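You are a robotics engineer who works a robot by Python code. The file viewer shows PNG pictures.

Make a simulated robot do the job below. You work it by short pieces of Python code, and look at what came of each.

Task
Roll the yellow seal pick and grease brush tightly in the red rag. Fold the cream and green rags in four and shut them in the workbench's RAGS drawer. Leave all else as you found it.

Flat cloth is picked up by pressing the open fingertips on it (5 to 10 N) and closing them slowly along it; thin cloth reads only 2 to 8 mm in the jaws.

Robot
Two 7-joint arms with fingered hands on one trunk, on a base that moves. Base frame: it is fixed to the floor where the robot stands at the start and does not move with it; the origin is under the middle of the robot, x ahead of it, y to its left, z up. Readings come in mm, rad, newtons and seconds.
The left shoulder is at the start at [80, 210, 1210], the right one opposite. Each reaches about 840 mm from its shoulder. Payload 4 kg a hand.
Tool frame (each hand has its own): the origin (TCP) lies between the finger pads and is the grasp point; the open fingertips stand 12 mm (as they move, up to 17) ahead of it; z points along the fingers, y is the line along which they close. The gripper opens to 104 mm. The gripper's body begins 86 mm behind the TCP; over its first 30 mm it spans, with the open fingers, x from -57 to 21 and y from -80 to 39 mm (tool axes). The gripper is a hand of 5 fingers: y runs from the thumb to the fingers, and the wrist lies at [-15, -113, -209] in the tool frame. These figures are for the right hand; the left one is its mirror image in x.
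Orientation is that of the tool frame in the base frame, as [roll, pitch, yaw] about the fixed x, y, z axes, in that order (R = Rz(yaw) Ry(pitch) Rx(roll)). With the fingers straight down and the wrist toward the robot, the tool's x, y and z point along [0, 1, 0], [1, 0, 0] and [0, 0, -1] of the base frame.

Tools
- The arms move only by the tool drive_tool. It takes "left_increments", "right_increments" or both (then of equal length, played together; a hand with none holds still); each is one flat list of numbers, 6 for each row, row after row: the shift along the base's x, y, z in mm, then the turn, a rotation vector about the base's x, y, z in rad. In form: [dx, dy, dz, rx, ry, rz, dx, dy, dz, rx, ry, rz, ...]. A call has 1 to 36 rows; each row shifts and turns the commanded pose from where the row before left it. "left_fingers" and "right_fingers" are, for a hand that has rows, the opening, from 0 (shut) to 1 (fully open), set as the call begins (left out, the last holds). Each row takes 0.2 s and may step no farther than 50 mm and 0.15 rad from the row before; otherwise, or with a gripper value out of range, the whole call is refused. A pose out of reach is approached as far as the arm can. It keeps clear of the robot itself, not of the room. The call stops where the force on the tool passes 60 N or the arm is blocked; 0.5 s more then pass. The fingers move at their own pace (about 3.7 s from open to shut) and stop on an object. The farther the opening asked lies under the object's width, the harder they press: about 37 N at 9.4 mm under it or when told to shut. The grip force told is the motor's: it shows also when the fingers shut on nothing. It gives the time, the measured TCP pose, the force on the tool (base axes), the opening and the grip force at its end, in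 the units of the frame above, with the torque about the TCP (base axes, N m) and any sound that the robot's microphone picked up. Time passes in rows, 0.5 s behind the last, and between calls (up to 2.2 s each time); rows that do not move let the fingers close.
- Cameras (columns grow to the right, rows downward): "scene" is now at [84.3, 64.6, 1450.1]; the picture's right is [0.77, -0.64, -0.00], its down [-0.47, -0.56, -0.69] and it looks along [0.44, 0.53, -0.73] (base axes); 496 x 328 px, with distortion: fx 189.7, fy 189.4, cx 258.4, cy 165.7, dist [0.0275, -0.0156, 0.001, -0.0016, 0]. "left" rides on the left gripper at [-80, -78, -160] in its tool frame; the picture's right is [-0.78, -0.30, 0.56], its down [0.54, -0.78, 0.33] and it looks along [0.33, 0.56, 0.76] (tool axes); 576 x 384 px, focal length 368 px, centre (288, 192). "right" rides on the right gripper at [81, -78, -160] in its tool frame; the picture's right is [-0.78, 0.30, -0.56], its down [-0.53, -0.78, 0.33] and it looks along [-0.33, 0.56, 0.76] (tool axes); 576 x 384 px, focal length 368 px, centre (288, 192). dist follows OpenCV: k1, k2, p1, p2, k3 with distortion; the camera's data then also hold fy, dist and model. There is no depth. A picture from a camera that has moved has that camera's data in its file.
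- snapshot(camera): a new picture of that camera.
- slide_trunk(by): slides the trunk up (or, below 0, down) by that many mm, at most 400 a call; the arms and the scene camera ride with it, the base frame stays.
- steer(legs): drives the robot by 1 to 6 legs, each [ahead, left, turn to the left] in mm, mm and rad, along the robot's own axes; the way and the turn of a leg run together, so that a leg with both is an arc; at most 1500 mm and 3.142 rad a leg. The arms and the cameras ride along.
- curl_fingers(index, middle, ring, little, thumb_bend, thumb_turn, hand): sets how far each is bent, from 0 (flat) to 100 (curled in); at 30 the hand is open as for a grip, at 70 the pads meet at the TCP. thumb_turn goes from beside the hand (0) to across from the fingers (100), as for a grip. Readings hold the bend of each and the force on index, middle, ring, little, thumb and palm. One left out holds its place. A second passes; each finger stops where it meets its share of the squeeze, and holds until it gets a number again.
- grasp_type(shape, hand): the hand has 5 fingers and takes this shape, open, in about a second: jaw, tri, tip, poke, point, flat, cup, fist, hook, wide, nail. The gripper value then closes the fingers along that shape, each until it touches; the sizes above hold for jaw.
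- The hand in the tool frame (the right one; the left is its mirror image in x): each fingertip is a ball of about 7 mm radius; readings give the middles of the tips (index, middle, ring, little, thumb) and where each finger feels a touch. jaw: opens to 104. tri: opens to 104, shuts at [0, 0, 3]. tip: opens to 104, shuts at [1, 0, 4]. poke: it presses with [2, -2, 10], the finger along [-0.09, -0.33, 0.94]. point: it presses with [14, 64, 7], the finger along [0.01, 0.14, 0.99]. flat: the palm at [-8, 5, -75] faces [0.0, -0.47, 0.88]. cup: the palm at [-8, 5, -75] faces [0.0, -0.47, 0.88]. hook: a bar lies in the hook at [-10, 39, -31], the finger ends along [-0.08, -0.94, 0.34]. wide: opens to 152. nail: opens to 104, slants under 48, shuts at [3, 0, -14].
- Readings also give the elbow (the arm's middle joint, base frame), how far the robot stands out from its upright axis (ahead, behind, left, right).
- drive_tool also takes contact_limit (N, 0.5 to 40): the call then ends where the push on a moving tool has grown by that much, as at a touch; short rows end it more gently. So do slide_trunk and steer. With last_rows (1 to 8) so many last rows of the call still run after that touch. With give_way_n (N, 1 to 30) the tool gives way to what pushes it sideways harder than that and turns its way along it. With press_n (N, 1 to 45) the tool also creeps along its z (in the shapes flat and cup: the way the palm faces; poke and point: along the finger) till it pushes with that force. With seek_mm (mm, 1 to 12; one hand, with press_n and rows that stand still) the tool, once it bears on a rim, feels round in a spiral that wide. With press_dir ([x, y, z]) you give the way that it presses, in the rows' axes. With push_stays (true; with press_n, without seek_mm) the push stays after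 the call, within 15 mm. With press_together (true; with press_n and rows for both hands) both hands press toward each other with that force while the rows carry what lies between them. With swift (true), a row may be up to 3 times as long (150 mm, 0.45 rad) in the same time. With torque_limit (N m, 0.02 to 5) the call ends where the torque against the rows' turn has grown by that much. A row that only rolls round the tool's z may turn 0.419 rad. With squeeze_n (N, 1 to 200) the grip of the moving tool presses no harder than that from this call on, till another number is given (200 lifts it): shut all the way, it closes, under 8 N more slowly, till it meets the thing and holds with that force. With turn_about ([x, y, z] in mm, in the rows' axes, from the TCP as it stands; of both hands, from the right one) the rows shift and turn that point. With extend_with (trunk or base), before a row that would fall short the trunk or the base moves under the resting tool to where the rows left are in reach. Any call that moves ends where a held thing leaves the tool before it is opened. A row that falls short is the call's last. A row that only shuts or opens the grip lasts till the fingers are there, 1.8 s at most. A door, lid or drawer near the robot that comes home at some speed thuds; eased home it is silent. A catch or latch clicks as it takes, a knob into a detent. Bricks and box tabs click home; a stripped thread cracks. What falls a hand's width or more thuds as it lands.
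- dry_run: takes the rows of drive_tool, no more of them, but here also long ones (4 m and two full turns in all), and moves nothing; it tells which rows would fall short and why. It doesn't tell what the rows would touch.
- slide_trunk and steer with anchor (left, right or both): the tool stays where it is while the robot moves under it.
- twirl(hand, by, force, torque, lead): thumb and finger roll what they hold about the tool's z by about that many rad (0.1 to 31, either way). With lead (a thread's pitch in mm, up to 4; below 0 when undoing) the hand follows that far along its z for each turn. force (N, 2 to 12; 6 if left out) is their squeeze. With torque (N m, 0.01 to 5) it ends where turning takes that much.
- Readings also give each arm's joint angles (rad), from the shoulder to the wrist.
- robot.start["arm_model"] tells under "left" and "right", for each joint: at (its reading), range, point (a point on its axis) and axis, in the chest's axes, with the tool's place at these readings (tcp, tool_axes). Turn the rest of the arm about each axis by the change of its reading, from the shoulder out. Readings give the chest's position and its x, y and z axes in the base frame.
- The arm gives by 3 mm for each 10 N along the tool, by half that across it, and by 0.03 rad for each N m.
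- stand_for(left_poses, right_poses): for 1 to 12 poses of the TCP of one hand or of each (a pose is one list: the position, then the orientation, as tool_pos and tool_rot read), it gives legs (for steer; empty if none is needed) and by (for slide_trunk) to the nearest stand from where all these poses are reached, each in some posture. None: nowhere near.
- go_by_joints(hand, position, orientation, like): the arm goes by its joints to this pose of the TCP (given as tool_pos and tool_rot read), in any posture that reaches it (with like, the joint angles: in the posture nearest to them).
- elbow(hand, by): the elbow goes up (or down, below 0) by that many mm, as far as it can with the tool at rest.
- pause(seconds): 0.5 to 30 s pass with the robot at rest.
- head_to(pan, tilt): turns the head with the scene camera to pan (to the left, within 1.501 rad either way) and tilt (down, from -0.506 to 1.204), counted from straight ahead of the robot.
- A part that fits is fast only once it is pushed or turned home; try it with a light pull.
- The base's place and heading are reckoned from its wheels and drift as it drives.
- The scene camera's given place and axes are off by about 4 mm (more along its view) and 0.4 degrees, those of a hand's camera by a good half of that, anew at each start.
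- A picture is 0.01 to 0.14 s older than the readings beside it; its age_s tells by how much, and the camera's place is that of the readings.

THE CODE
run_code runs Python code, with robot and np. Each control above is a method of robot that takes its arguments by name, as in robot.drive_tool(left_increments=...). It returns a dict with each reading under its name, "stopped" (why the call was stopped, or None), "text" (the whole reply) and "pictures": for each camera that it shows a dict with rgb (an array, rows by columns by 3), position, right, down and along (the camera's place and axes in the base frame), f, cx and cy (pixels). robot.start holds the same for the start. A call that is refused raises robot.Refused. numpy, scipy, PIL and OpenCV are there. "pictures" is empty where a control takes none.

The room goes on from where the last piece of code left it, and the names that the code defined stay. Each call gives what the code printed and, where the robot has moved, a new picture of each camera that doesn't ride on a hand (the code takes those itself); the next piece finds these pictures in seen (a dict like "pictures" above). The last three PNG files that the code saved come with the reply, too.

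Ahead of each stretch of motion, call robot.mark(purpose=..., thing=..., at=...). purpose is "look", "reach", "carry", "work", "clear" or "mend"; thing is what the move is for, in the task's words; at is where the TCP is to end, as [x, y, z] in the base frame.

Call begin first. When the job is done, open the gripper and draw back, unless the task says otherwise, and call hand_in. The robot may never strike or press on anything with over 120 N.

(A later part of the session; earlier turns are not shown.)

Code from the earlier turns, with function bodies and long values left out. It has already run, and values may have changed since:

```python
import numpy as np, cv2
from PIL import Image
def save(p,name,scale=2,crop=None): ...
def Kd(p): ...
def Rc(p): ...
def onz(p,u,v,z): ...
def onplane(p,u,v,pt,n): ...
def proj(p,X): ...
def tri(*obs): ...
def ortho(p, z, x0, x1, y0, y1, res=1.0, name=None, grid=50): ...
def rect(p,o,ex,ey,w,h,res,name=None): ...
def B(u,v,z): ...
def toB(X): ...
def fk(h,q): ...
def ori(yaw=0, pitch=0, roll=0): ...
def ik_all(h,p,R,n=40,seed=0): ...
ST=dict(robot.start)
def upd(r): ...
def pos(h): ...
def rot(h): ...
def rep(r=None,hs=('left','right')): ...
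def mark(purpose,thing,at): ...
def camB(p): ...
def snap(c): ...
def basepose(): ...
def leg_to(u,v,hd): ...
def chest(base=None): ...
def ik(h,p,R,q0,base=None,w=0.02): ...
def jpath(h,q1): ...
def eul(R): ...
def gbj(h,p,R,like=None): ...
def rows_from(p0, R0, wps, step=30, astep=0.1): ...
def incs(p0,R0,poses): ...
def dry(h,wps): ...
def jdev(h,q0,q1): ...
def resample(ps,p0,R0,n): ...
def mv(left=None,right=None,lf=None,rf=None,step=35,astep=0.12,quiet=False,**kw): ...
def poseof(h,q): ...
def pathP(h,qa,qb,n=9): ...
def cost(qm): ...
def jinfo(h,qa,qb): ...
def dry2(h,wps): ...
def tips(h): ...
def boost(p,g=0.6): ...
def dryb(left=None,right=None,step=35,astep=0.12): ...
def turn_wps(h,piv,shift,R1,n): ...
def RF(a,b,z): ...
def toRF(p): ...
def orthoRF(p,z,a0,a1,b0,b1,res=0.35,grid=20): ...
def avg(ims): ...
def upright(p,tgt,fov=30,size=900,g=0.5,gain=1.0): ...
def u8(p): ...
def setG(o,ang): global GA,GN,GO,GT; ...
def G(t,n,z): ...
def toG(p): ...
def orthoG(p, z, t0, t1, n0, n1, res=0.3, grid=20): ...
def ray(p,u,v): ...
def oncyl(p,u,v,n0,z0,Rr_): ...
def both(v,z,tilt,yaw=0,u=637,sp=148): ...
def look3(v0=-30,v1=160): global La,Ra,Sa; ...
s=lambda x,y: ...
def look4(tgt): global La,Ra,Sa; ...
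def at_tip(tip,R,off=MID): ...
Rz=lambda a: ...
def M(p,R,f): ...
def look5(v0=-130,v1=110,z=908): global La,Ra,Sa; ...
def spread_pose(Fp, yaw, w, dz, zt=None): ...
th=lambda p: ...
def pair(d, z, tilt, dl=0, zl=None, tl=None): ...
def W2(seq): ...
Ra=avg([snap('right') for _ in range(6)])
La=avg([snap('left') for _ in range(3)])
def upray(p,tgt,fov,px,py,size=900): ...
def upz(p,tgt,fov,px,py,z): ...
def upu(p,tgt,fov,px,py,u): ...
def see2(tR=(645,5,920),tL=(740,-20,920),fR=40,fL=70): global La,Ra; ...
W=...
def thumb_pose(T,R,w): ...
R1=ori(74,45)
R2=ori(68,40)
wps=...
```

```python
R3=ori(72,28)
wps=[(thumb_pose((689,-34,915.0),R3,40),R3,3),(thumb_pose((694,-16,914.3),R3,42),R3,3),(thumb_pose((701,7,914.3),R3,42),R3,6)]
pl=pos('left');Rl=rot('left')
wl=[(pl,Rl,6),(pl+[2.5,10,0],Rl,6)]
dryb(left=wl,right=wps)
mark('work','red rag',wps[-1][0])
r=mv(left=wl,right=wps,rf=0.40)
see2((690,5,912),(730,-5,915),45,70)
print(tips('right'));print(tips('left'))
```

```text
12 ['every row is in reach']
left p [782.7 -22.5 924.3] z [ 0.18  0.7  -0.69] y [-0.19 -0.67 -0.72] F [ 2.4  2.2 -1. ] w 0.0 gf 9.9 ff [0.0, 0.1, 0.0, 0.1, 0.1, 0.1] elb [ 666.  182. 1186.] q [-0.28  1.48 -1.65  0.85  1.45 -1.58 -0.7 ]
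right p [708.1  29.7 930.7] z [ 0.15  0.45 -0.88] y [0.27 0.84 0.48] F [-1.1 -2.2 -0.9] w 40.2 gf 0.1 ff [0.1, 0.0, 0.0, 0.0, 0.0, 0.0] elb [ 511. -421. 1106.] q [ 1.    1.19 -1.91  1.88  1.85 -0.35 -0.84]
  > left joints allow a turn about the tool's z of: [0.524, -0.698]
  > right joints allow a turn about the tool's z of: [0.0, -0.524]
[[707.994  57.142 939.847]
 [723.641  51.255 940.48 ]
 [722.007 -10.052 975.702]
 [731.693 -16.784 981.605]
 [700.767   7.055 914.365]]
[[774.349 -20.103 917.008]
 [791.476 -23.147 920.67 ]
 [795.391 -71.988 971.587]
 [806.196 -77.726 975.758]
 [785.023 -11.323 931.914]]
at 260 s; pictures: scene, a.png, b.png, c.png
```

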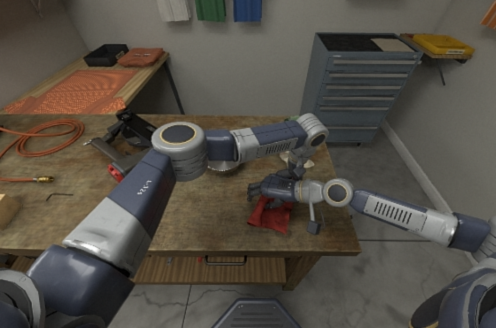

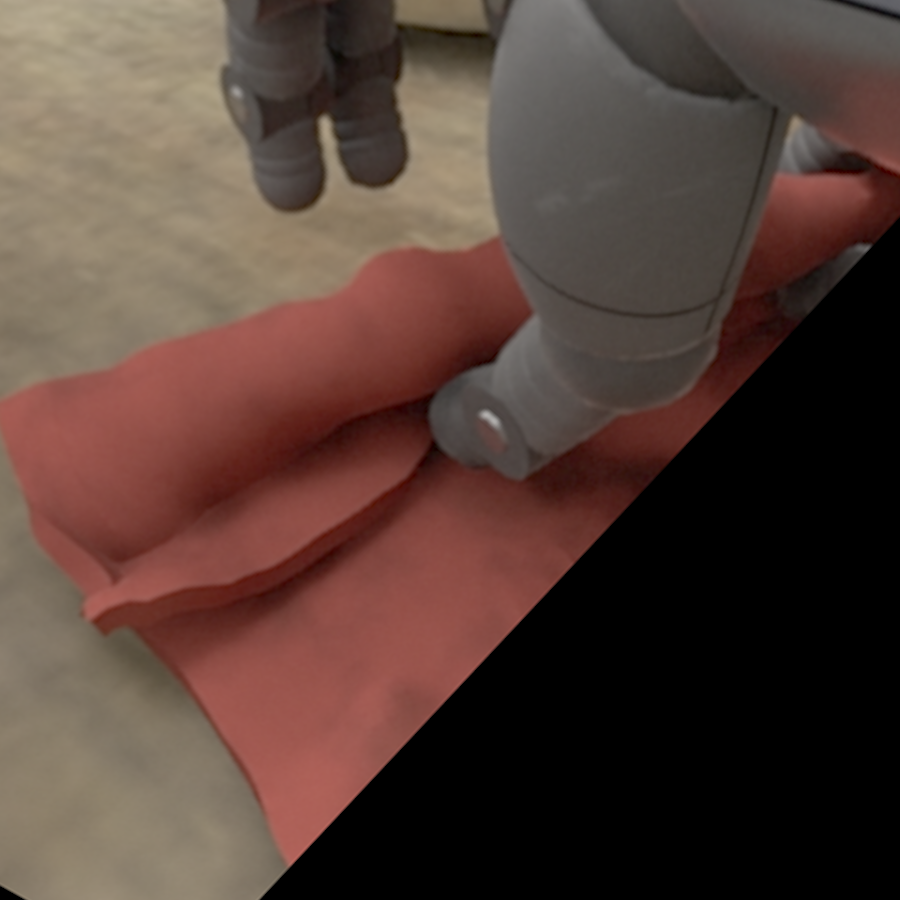

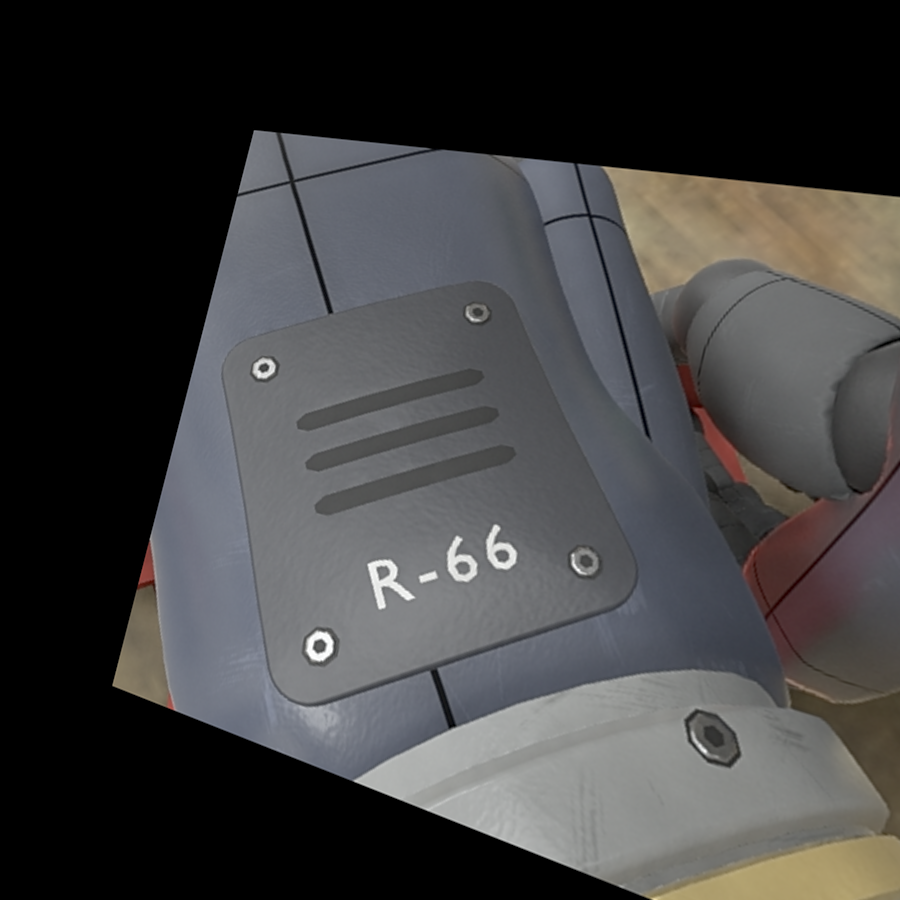

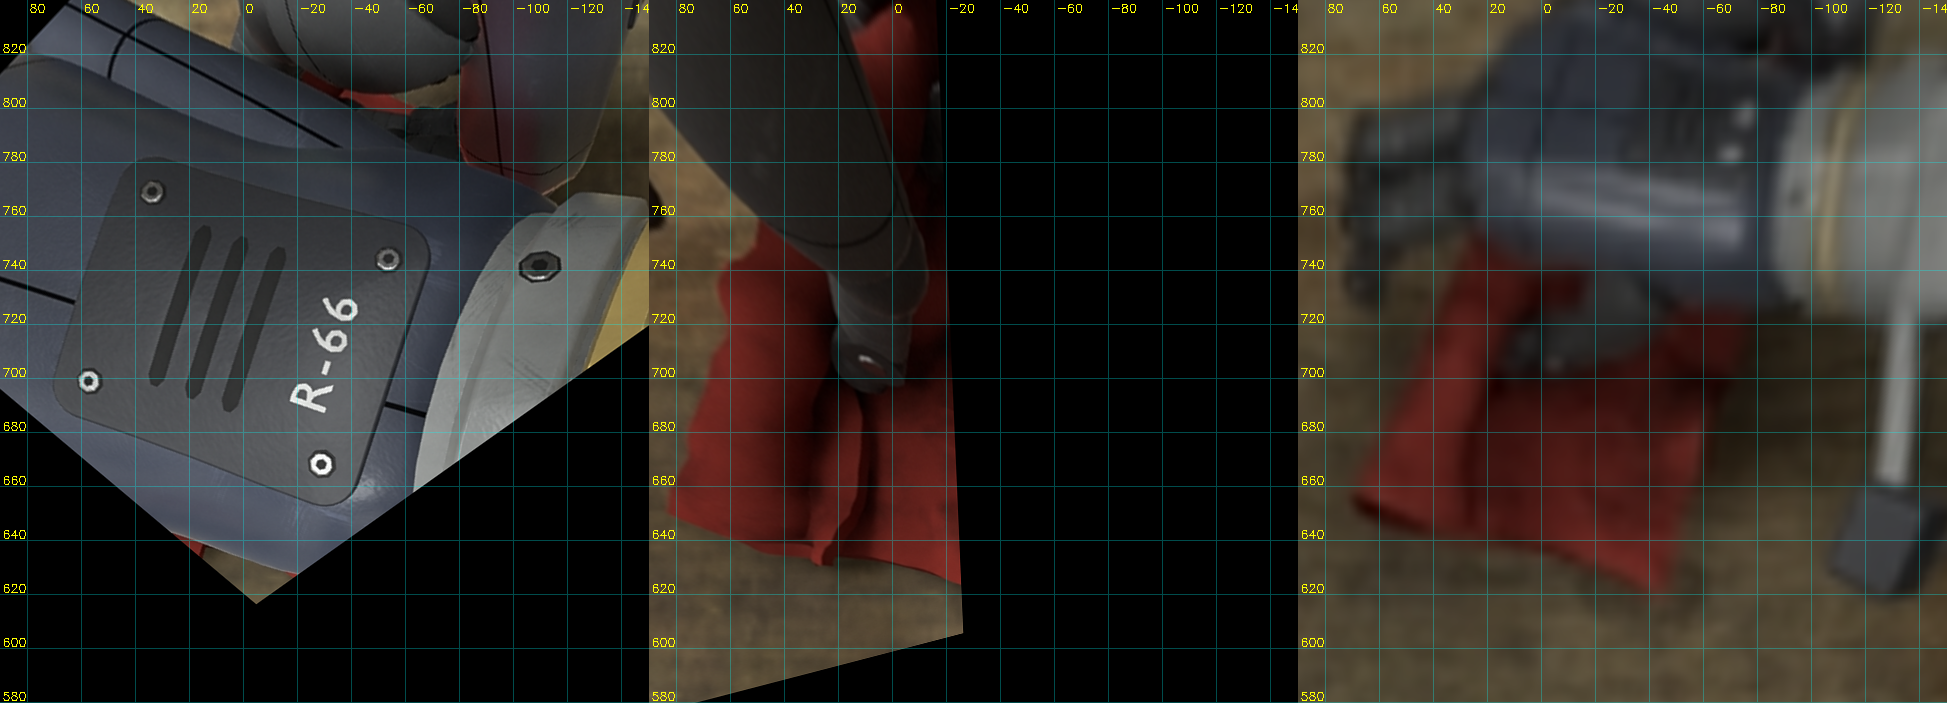

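```python
print(ST['right_fingertips'])
T0=np.array([677,-44,909.3])
def sp(w,T=T0,dz=5.0,yaw=68):
    t=np.degrees(np.arcsin((dz+1.8)/(w+16))); R=ori(yaw,t); return thumb_pose(T,R,w),R
wps=[(thumb_pose((692,-20,920),ori(71,28),36),ori(71,28),3),(thumb_pose((679,-45,924),ori(69,16),29),ori(69,16),3),(*sp(28,T0+[0,0,7]),2),(*sp(28),3)]
for w in wps: print(w[0])
dry('right',wps)
pl=pos('left');Rl=rot('left')
dryb(left=[(pl,Rl,11),(pl+[9,27,0],Rl,8)],right=wps+[(*sp(w),1) for w in np.linspace(28,75,9)[1:]])
```

```text
[[8.5, 27.3, 4.4], [-8.2, 26.9, 3.5], [-25.6, -8.0, -55.5], [-36.9, -8.2, -62.3], [0.0, -28.7, 3.0]]
[698.939   0.152 935.297]
[686.405 -25.709 933.566]
[684.94  -24.349 923.158]
[684.94  -24.349 916.158]
11 every row is in reach
right fingertips at the last pose, as now bent (base frame): [[633.0, 267.0, 916.0], [650.0, 268.0, 916.0], [667.0, 225.0, 969.0], [679.0, 223.0, 976.0], [642.0, 212.0, 909.0]]
19 ['every row is in reach']
at 260 s; pictures: scene
```

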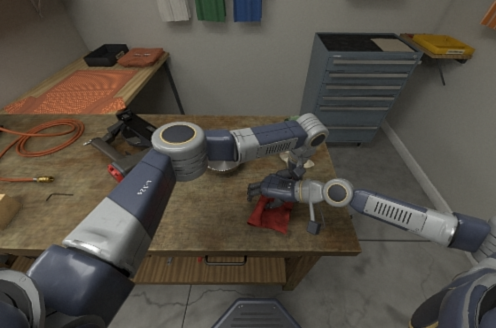

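```python
mark('reach','red rag',wps[-1][0])
r=mv(right=wps+[(None,None,2)],rf=0.27)
see2((680,0,912),(730,-5,915),50,70)
print(tips('right'))
```

```text
right p [685.4 -24.3 917.7] z [ 0.06  0.14 -0.99] y [0.37 0.92 0.15] F [-0.8 -1.2  4.9] w 28.8 gf 0.1 ff [0.0, 0.0, 0.1, 0.1, 0.0, 0.0] elb [ 554. -413. 1249.] q [ 0.86  1.66 -2.08  2.01  1.5  -0.27 -0.09]
  > right joints allow a turn about the tool's z of: [0.0, 0.0]
[[684.858  -0.904 917.089]
 [701.761  -8.189 917.423]
 [703.    -49.088 971.323]
 [712.908 -53.665 977.511]
 [677.606 -43.623 910.838]]
at 263 s; pictures: scene, a.png, b.png, c.png
```

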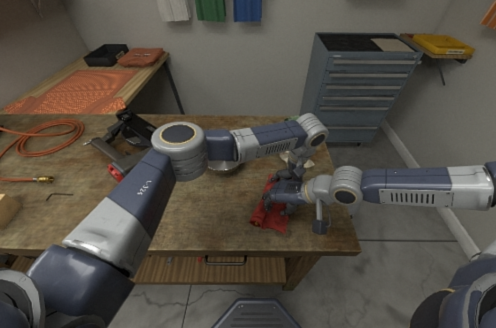

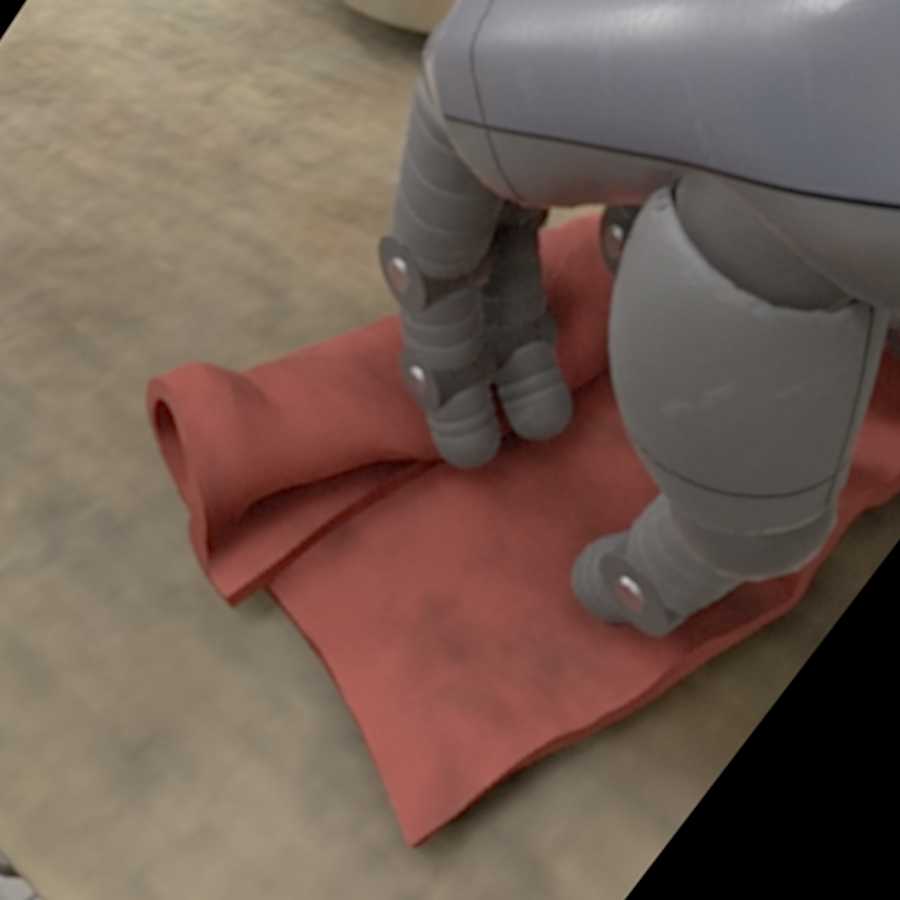

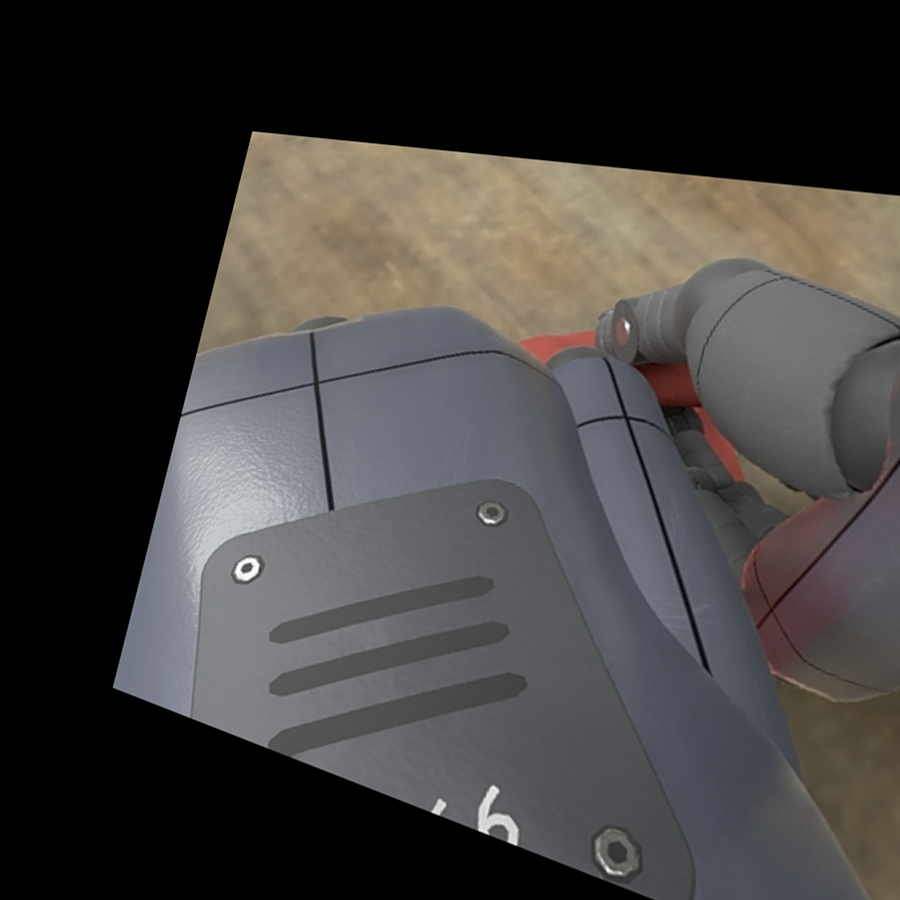

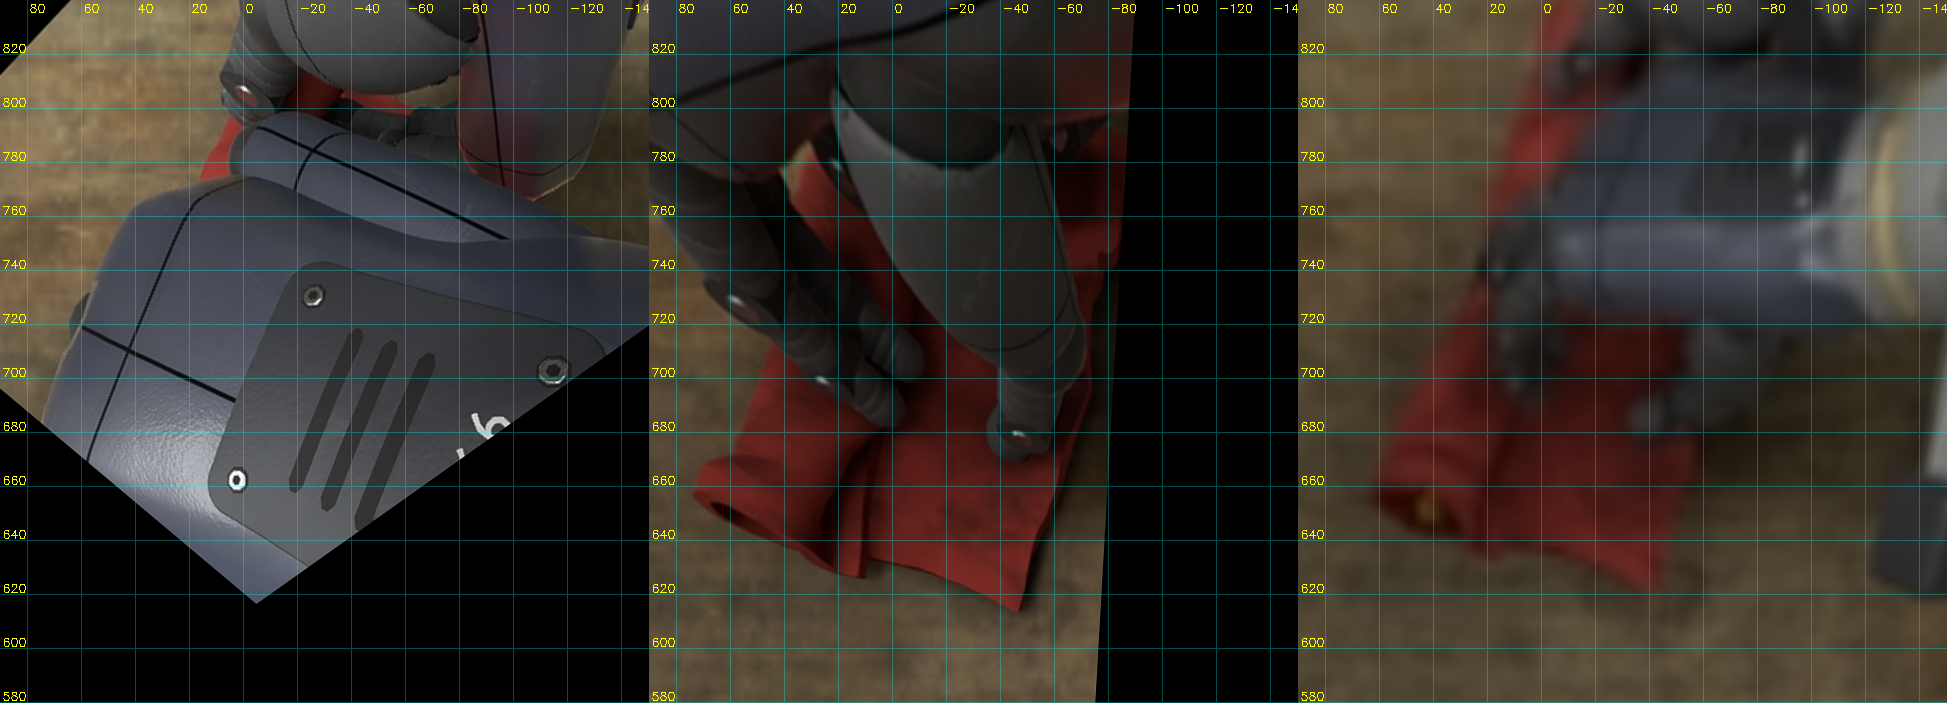

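```python
T1=tips('right')[4].copy()
def sp2(w,T=T1,dz=4.0,yaw=68):
    t=np.degrees(np.arcsin(dz/(w+16))); R=ori(yaw,t); return np.array(T,float)-R@np.array([0,-(w/2+8.3),3.1]),R
wr=[(*sp2(w),1) for w in np.linspace(29,72,9)[1:]]
pl=pos('left');Rl=rot('left')
wl=[(pl+[1,3,0],Rl,2),(pl+[8,26,0],Rl,6)]
dryb(left=wl,right=wr)
mark('work','red rag',wr[-1][0])
r=mv(left=wl,right=wr,rf=72/104)
see2((680,25,912),(730,15,915),50,70)
print(tips('right'))
```

```text
8 ['every row is in reach']
left p [790.3   3.8 924.2] z [ 0.18  0.7  -0.69] y [-0.18 -0.67 -0.72] F [ 4.4 -0.2 -0.2] w 0.0 gf 10.7 ff [0.0, 0.0, 0.0, 0.0, 0.0, 0.1] elb [ 671.  207. 1185.] q [-0.19  1.48 -1.64  0.92  1.44 -1.58 -0.71]
right p [694.4  -2.7 914.8] z [ 0.02  0.05 -1.  ] y [0.38 0.92 0.05] F [-1.  -2.2  1.7] w 71.6 gf 0.1 ff [0.0, 0.0, 0.0, 0.0, 0.0, 0.0] elb [ 589. -380. 1257.] q [ 0.7   1.69 -2.04  1.95  1.42 -0.39  0.13]
  > left joints allow a turn about the tool's z of: [0.698, -0.524]
  > right joints allow a turn about the tool's z of: [0.0, 0.0]
[[702.269  40.678 912.861]
 [719.781  34.094 911.889]
 [713.994 -22.458 969.803]
 [724.107 -26.525 976.015]
 [677.815 -44.007 909.249]]
at 265 s; pictures: scene, a.png, b.png, c.png
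```

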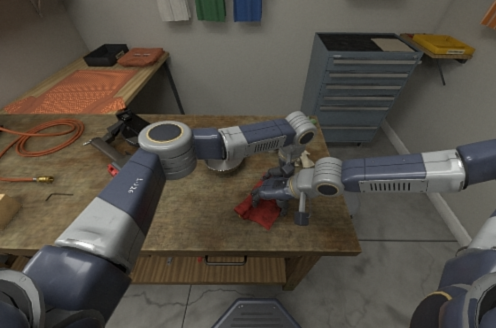

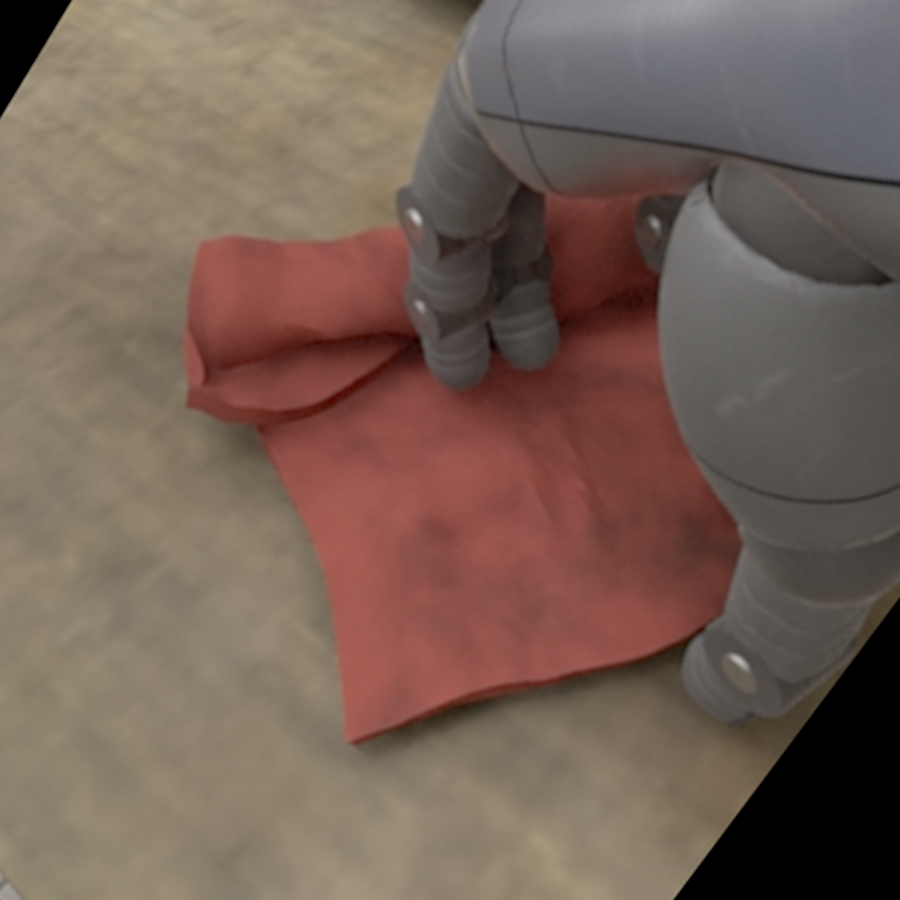

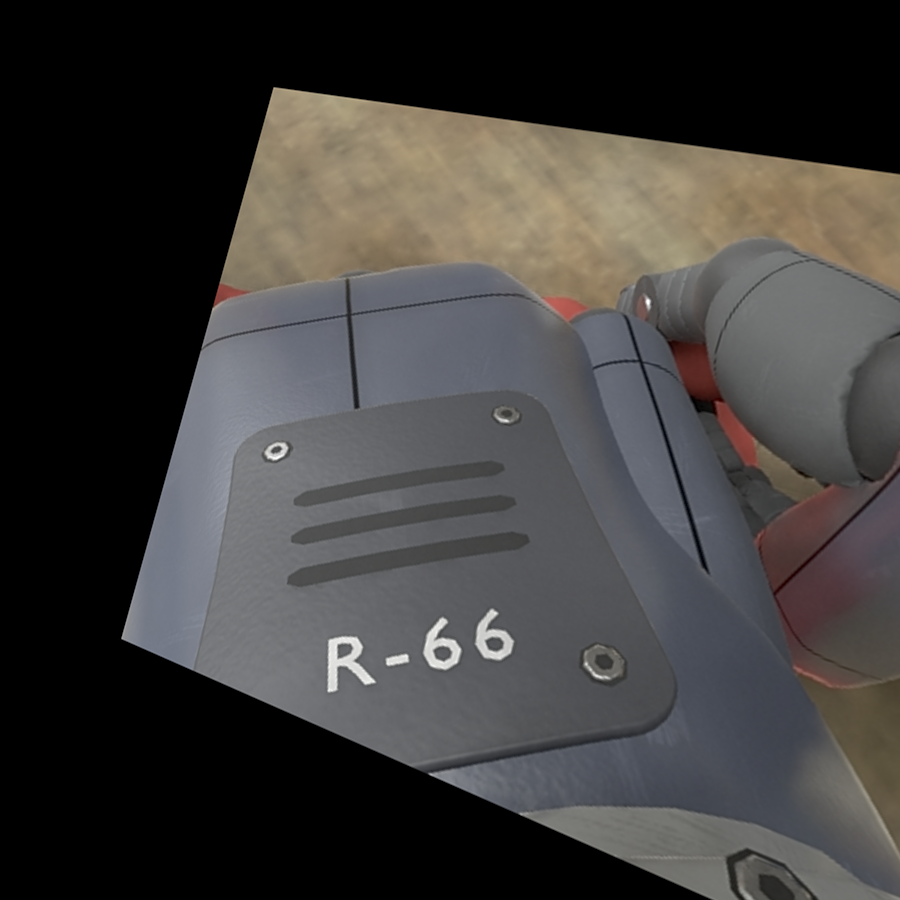

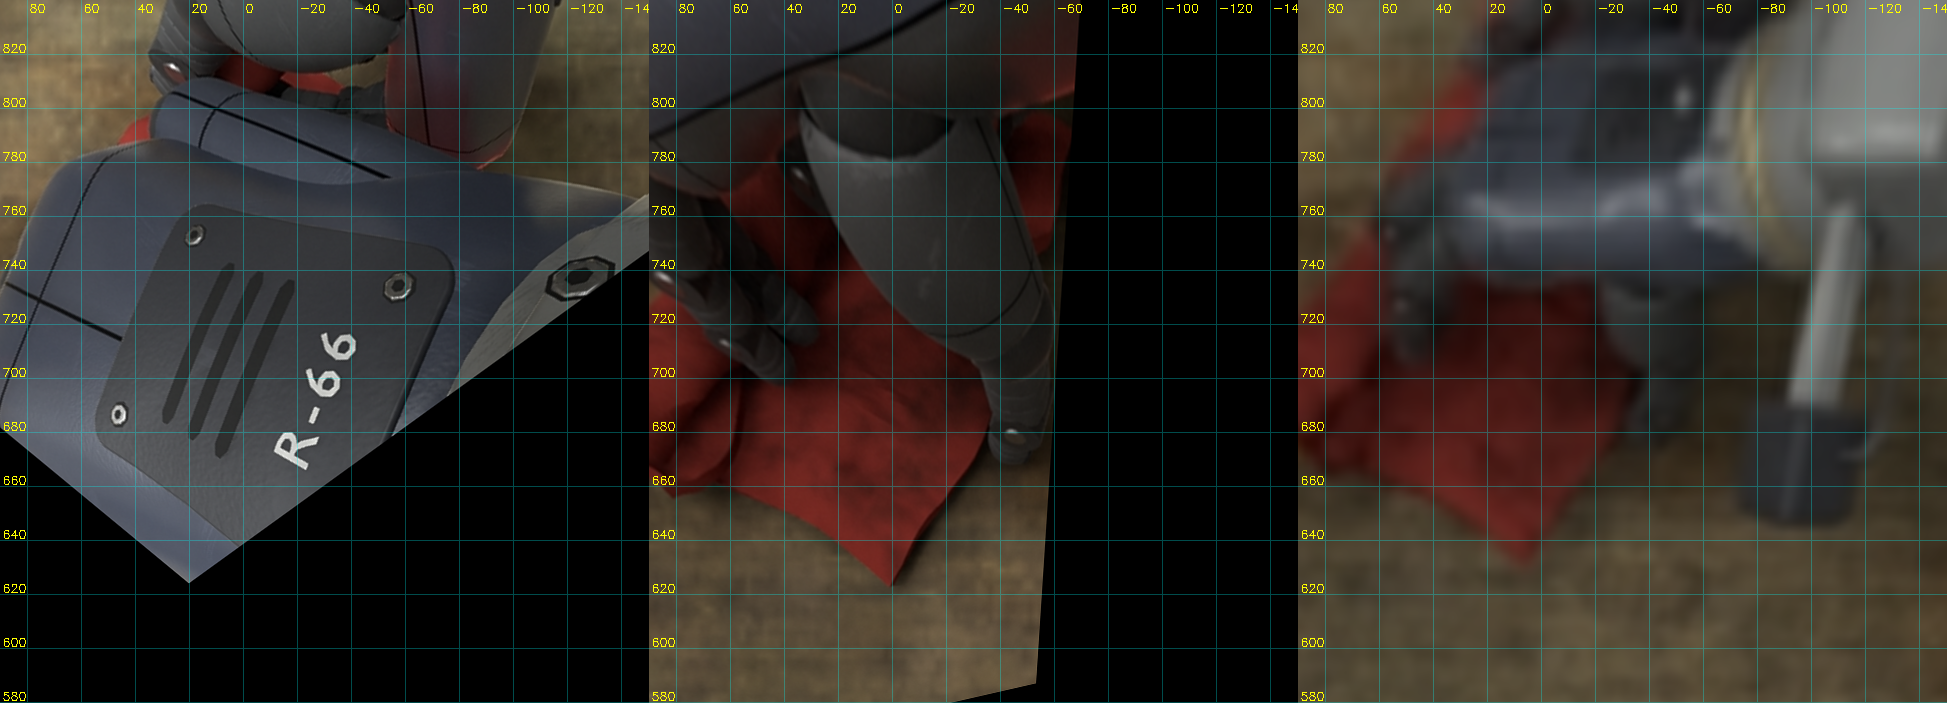

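```python
Sa=avg([snap('scene') for _ in range(10)])
Image.fromarray(np.hstack([ortho(p_,z,600,860,-90,150,0.37,None,20) for p_,z in ((boost(u8(Ra),0.6),904),(boost(u8(Ra),0.6),925),(boost(u8(Sa),0.6),915))])).save('c.png') if False else None
def orth(p,z,u0,u1,v0,v1,res=0.37,g=0.6):
    im=ortho(u8(p),z,u0,u1,v0,v1,res,None,20); return (255*(im/255.)**g).astype(np.uint8)
Image.fromarray(np.hstack([orth(p_,z,600,860,-90,150) for p_,z in ((Ra,904),(Ra,925),(Sa,915))])).save('c.png')
Image.fromarray(upright(Ra,(715,55,912),36,900,0.5,1.2)).save('a.png')
print(Ra['position'])
```

```text
[ 587.433  -51.956 1070.3  ]
at 265 s; pictures: c.png, a.png
```

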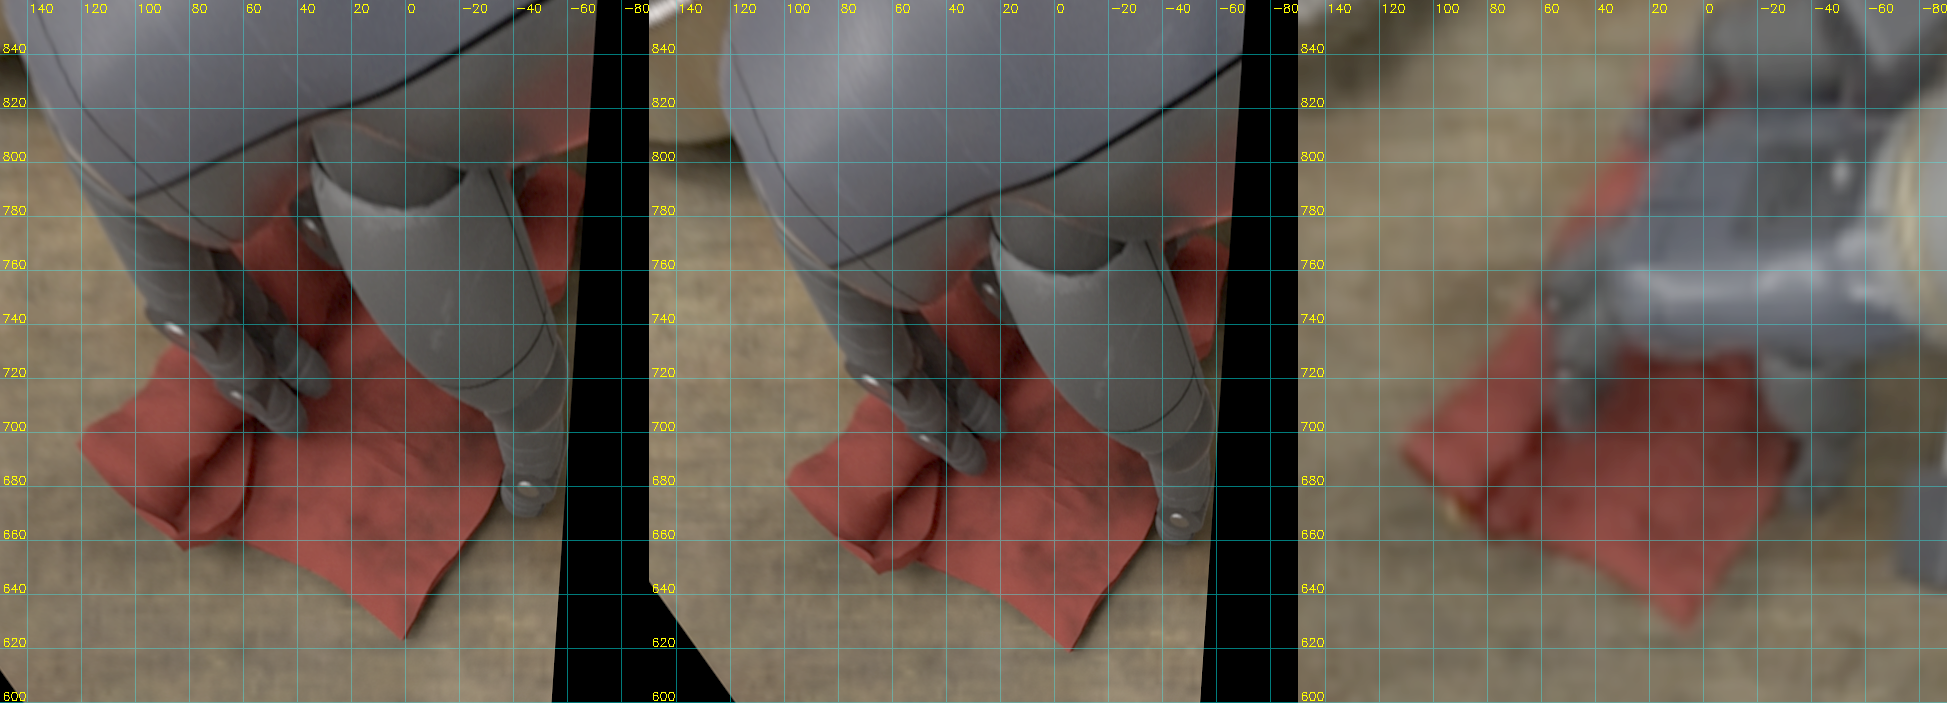

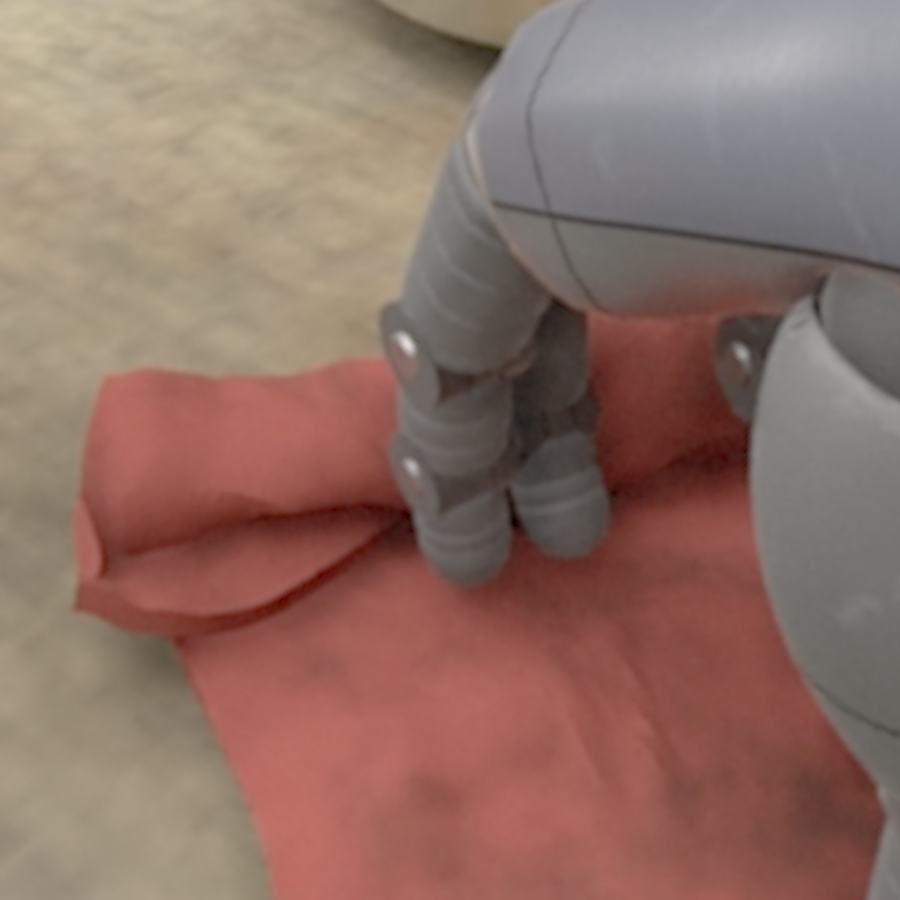

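```python
n56=np.array([np.cos(np.radians(56)),np.sin(np.radians(56)),0])
P=np.array([698,68.5,0]);Tt=P-17*n56+[0,0,910.8]
Rg=ori(56,-1.5)
wr=[((693,-7,917),ori(68,5),2),((692,-8,924),ori(66,14),2),((696,28,935),ori(60,22),3),(thumb_pose(Tt-9*n56+[0,0,16],ori(56,14),36),ori(56,14),3),(thumb_pose(Tt-3*n56+[0,0,6],Rg,36),Rg,3),(thumb_pose(Tt,Rg,36),Rg,2),(None,None,2)]
wl=[((792,7,932),ori(-111,-24),3),((793,9,936),ori(-118,-8),3),(None,None,11)]
for w in wr: print(w[0])
dryb(left=wl,right=wr)
```

```text
(693, -7, 917)
(692, -8, 924)
(696, 28, 935)
[697.095  67.158 936.486]
[701.401  73.543 919.618]
[703.079  76.03  913.618]
None
17 ['every row is in reach']
at 265 s; pictures: scene
```

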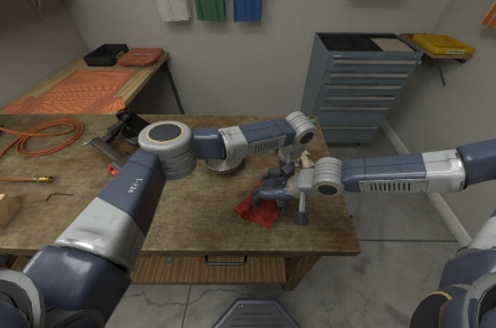

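```python
wr[0]=((692,-8,923),ori(67,8),2); wr[1]=((692,-8,927),ori(65,15),2)
mark('reach','red rag',wr[-2][0])
r=mv(left=wl,right=wr,rf=36/104)
def see3(tR,tL,fR=40,fL=60,box=(600,860,-90,150),zs=(915,910,915)):
    global Ra,La,Sa
    Ra=avg([snap('right') for _ in range(6)]);La=avg([snap('left') for _ in range(3)]);Sa=avg([snap('scene') for _ in range(8)])
    Image.fromarray(upright(Ra,tR,fR,900,0.55,1.0)).save('a.png')
    Image.fromarray(upright(La,tL,fL,900,0.7,1.0)).save('b.png')
    Image.fromarray(np.hstack([orth(p_,z,*box,res=max(0.37,(box[3]-box[2])/650),g=g) for p_,z,g in zip((La,Ra,Sa),zs,(0.8,0.6,0.6))])).save('c.png')
see3((690,65,912),(750,35,915))
print(tips('right'));print(tips('left'))
```

```text
left p [792.6   9.  936.4] z [ 0.06  0.12 -0.99] y [-0.46 -0.88 -0.14] F [ 1.4  0.7 -0.6] w 0.0 gf 9.8 ff [0.0, 0.0, 0.0, 0.0, 0.0, 0.0] elb [ 657.  313. 1138.] q [ 0.17  1.34 -1.36  1.04  1.74 -1.45 -1.23]
right p [702.9  76.6 916.6] z [-0.01 -0.03 -1.  ] y [ 0.56  0.83 -0.03] F [ 0.5 -2.5  9.9] w 34.0 gf 0.0 ff [0.0, 0.0, 0.1, 0.0, 0.1, 0.0] elb [ 626. -319. 1131.] q [ 0.45  1.29 -1.68  1.85  0.97 -1.    0.53]
  > left joints allow a turn about the tool's z of: [1.047, -1.396]
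  > right joints allow a turn about the tool's z of: [2.094, -1.047]
[[707.734 100.725 911.508]
 [724.207  91.167 911.008]
 [720.514  57.113 972.363]
 [729.867  51.51  978.571]
 [688.078  54.595 914.385]]
[[ 782.888    9.066  930.54 ]
 [ 798.814    4.321  930.481]
 [ 812.127   -7.304 1001.186]
 [ 822.895  -12.398 1006.203]
 [ 800.189   20.849  935.505]]
at 269 s; pictures: scene, a.png, b.png, c.png
```

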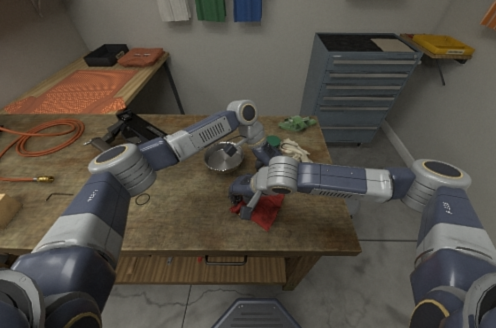

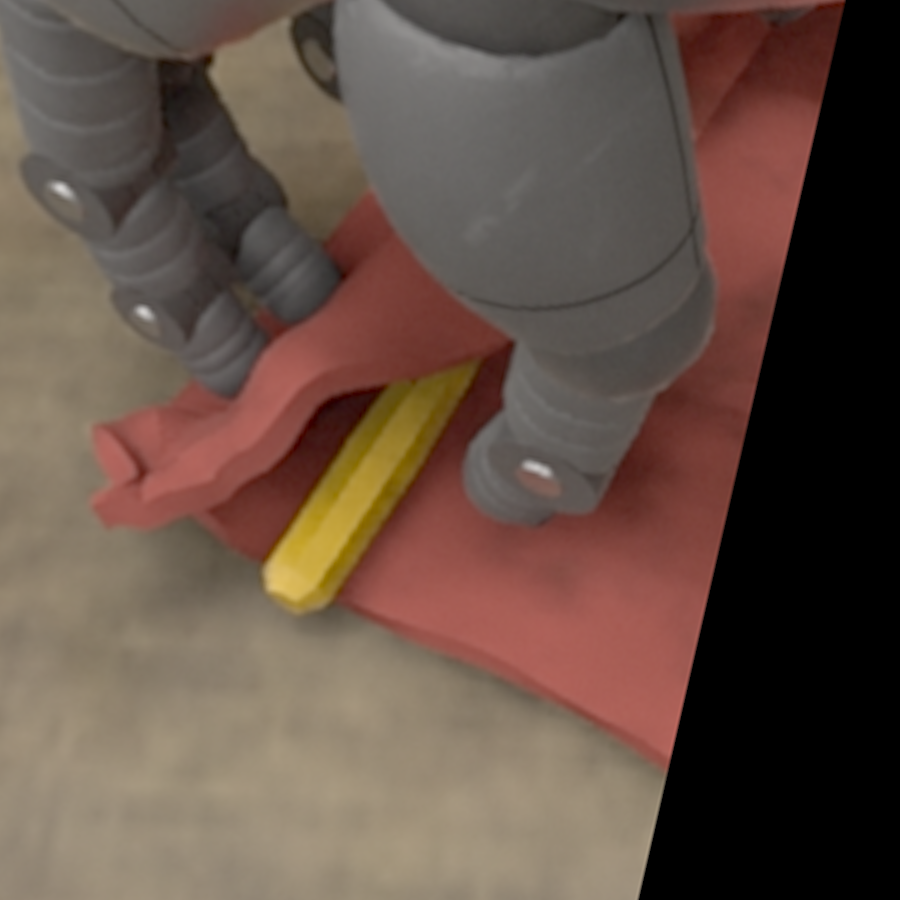

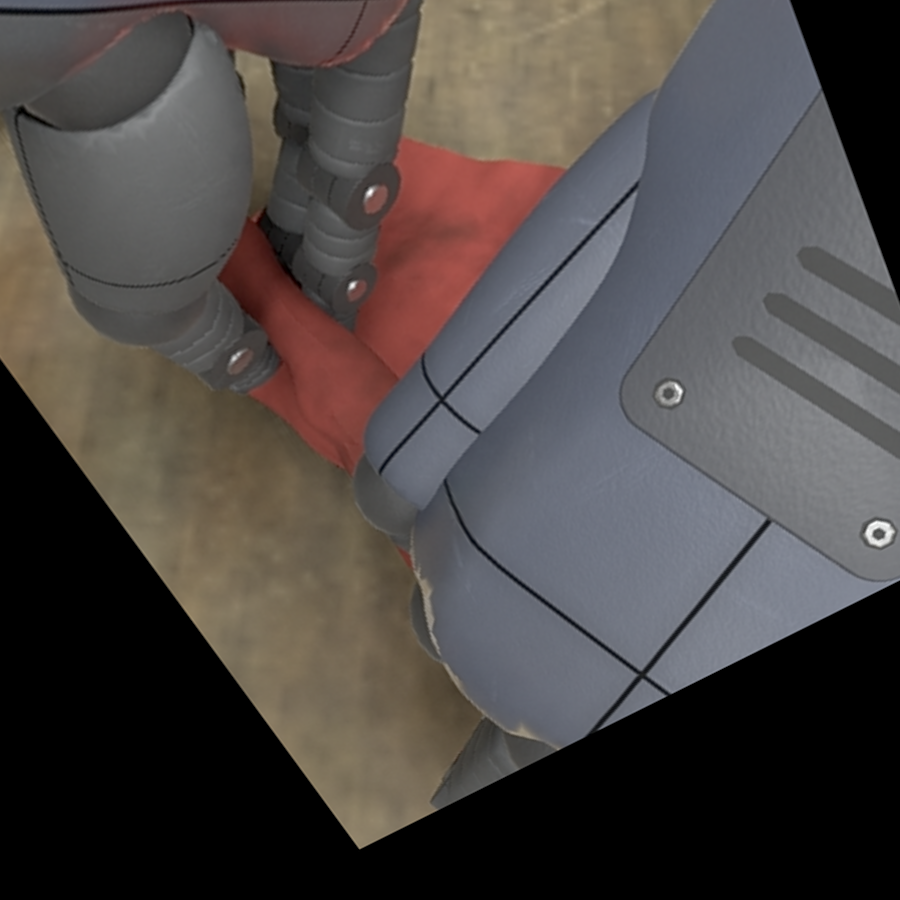

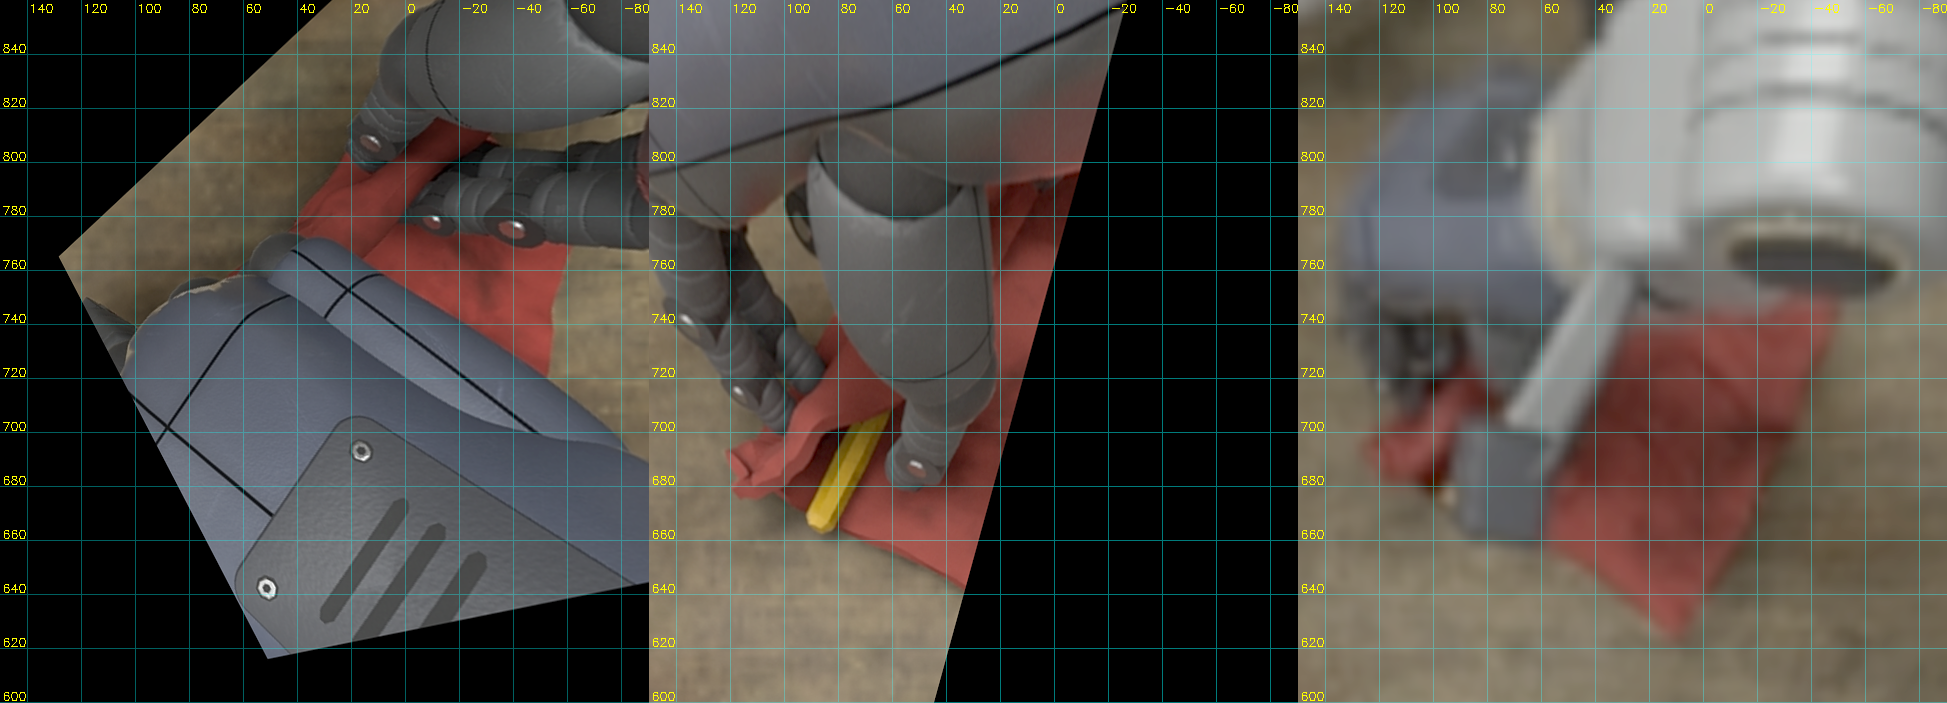

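```python
ax=np.array([np.cos(np.radians(-28)),np.sin(np.radians(-28)),0]);nn=np.array([-ax[1],ax[0],0])
p0=pos('right')
wr=[(p0+[0,0,12]-2*nn,ori(58,-1.5),3),(p0+[0,0,20]-4*ax,ori(60,0),2)]
mark('mend','red rag',wr[-1][0])
r=mv(right=wr)
see3((690,70,912),(750,35,915),44)
print(tips('right'))
```

```text
right p [698.9  78.5 933.4] z [-0. -0. -1.] y [ 0.5   0.87 -0.  ] F [0.2 1.1 0. ] w 36.2 gf 0.1 ff [0.0, 0.0, 0.1, 0.0, 0.1, 0.1] elb [ 624. -326. 1137.] q [ 0.48  1.32 -1.65  1.87  1.04 -0.98  0.44]
  > right joints allow a turn about the tool's z of: [2.269, -1.047]
[[703.615 104.421 929.229]
 [718.133  96.164 930.095]
 [717.317  58.896 988.877]
 [726.98   53.808 995.054]
 [685.692  55.541 930.495]]
at 270 s; pictures: scene, a.png, b.png, c.png
```

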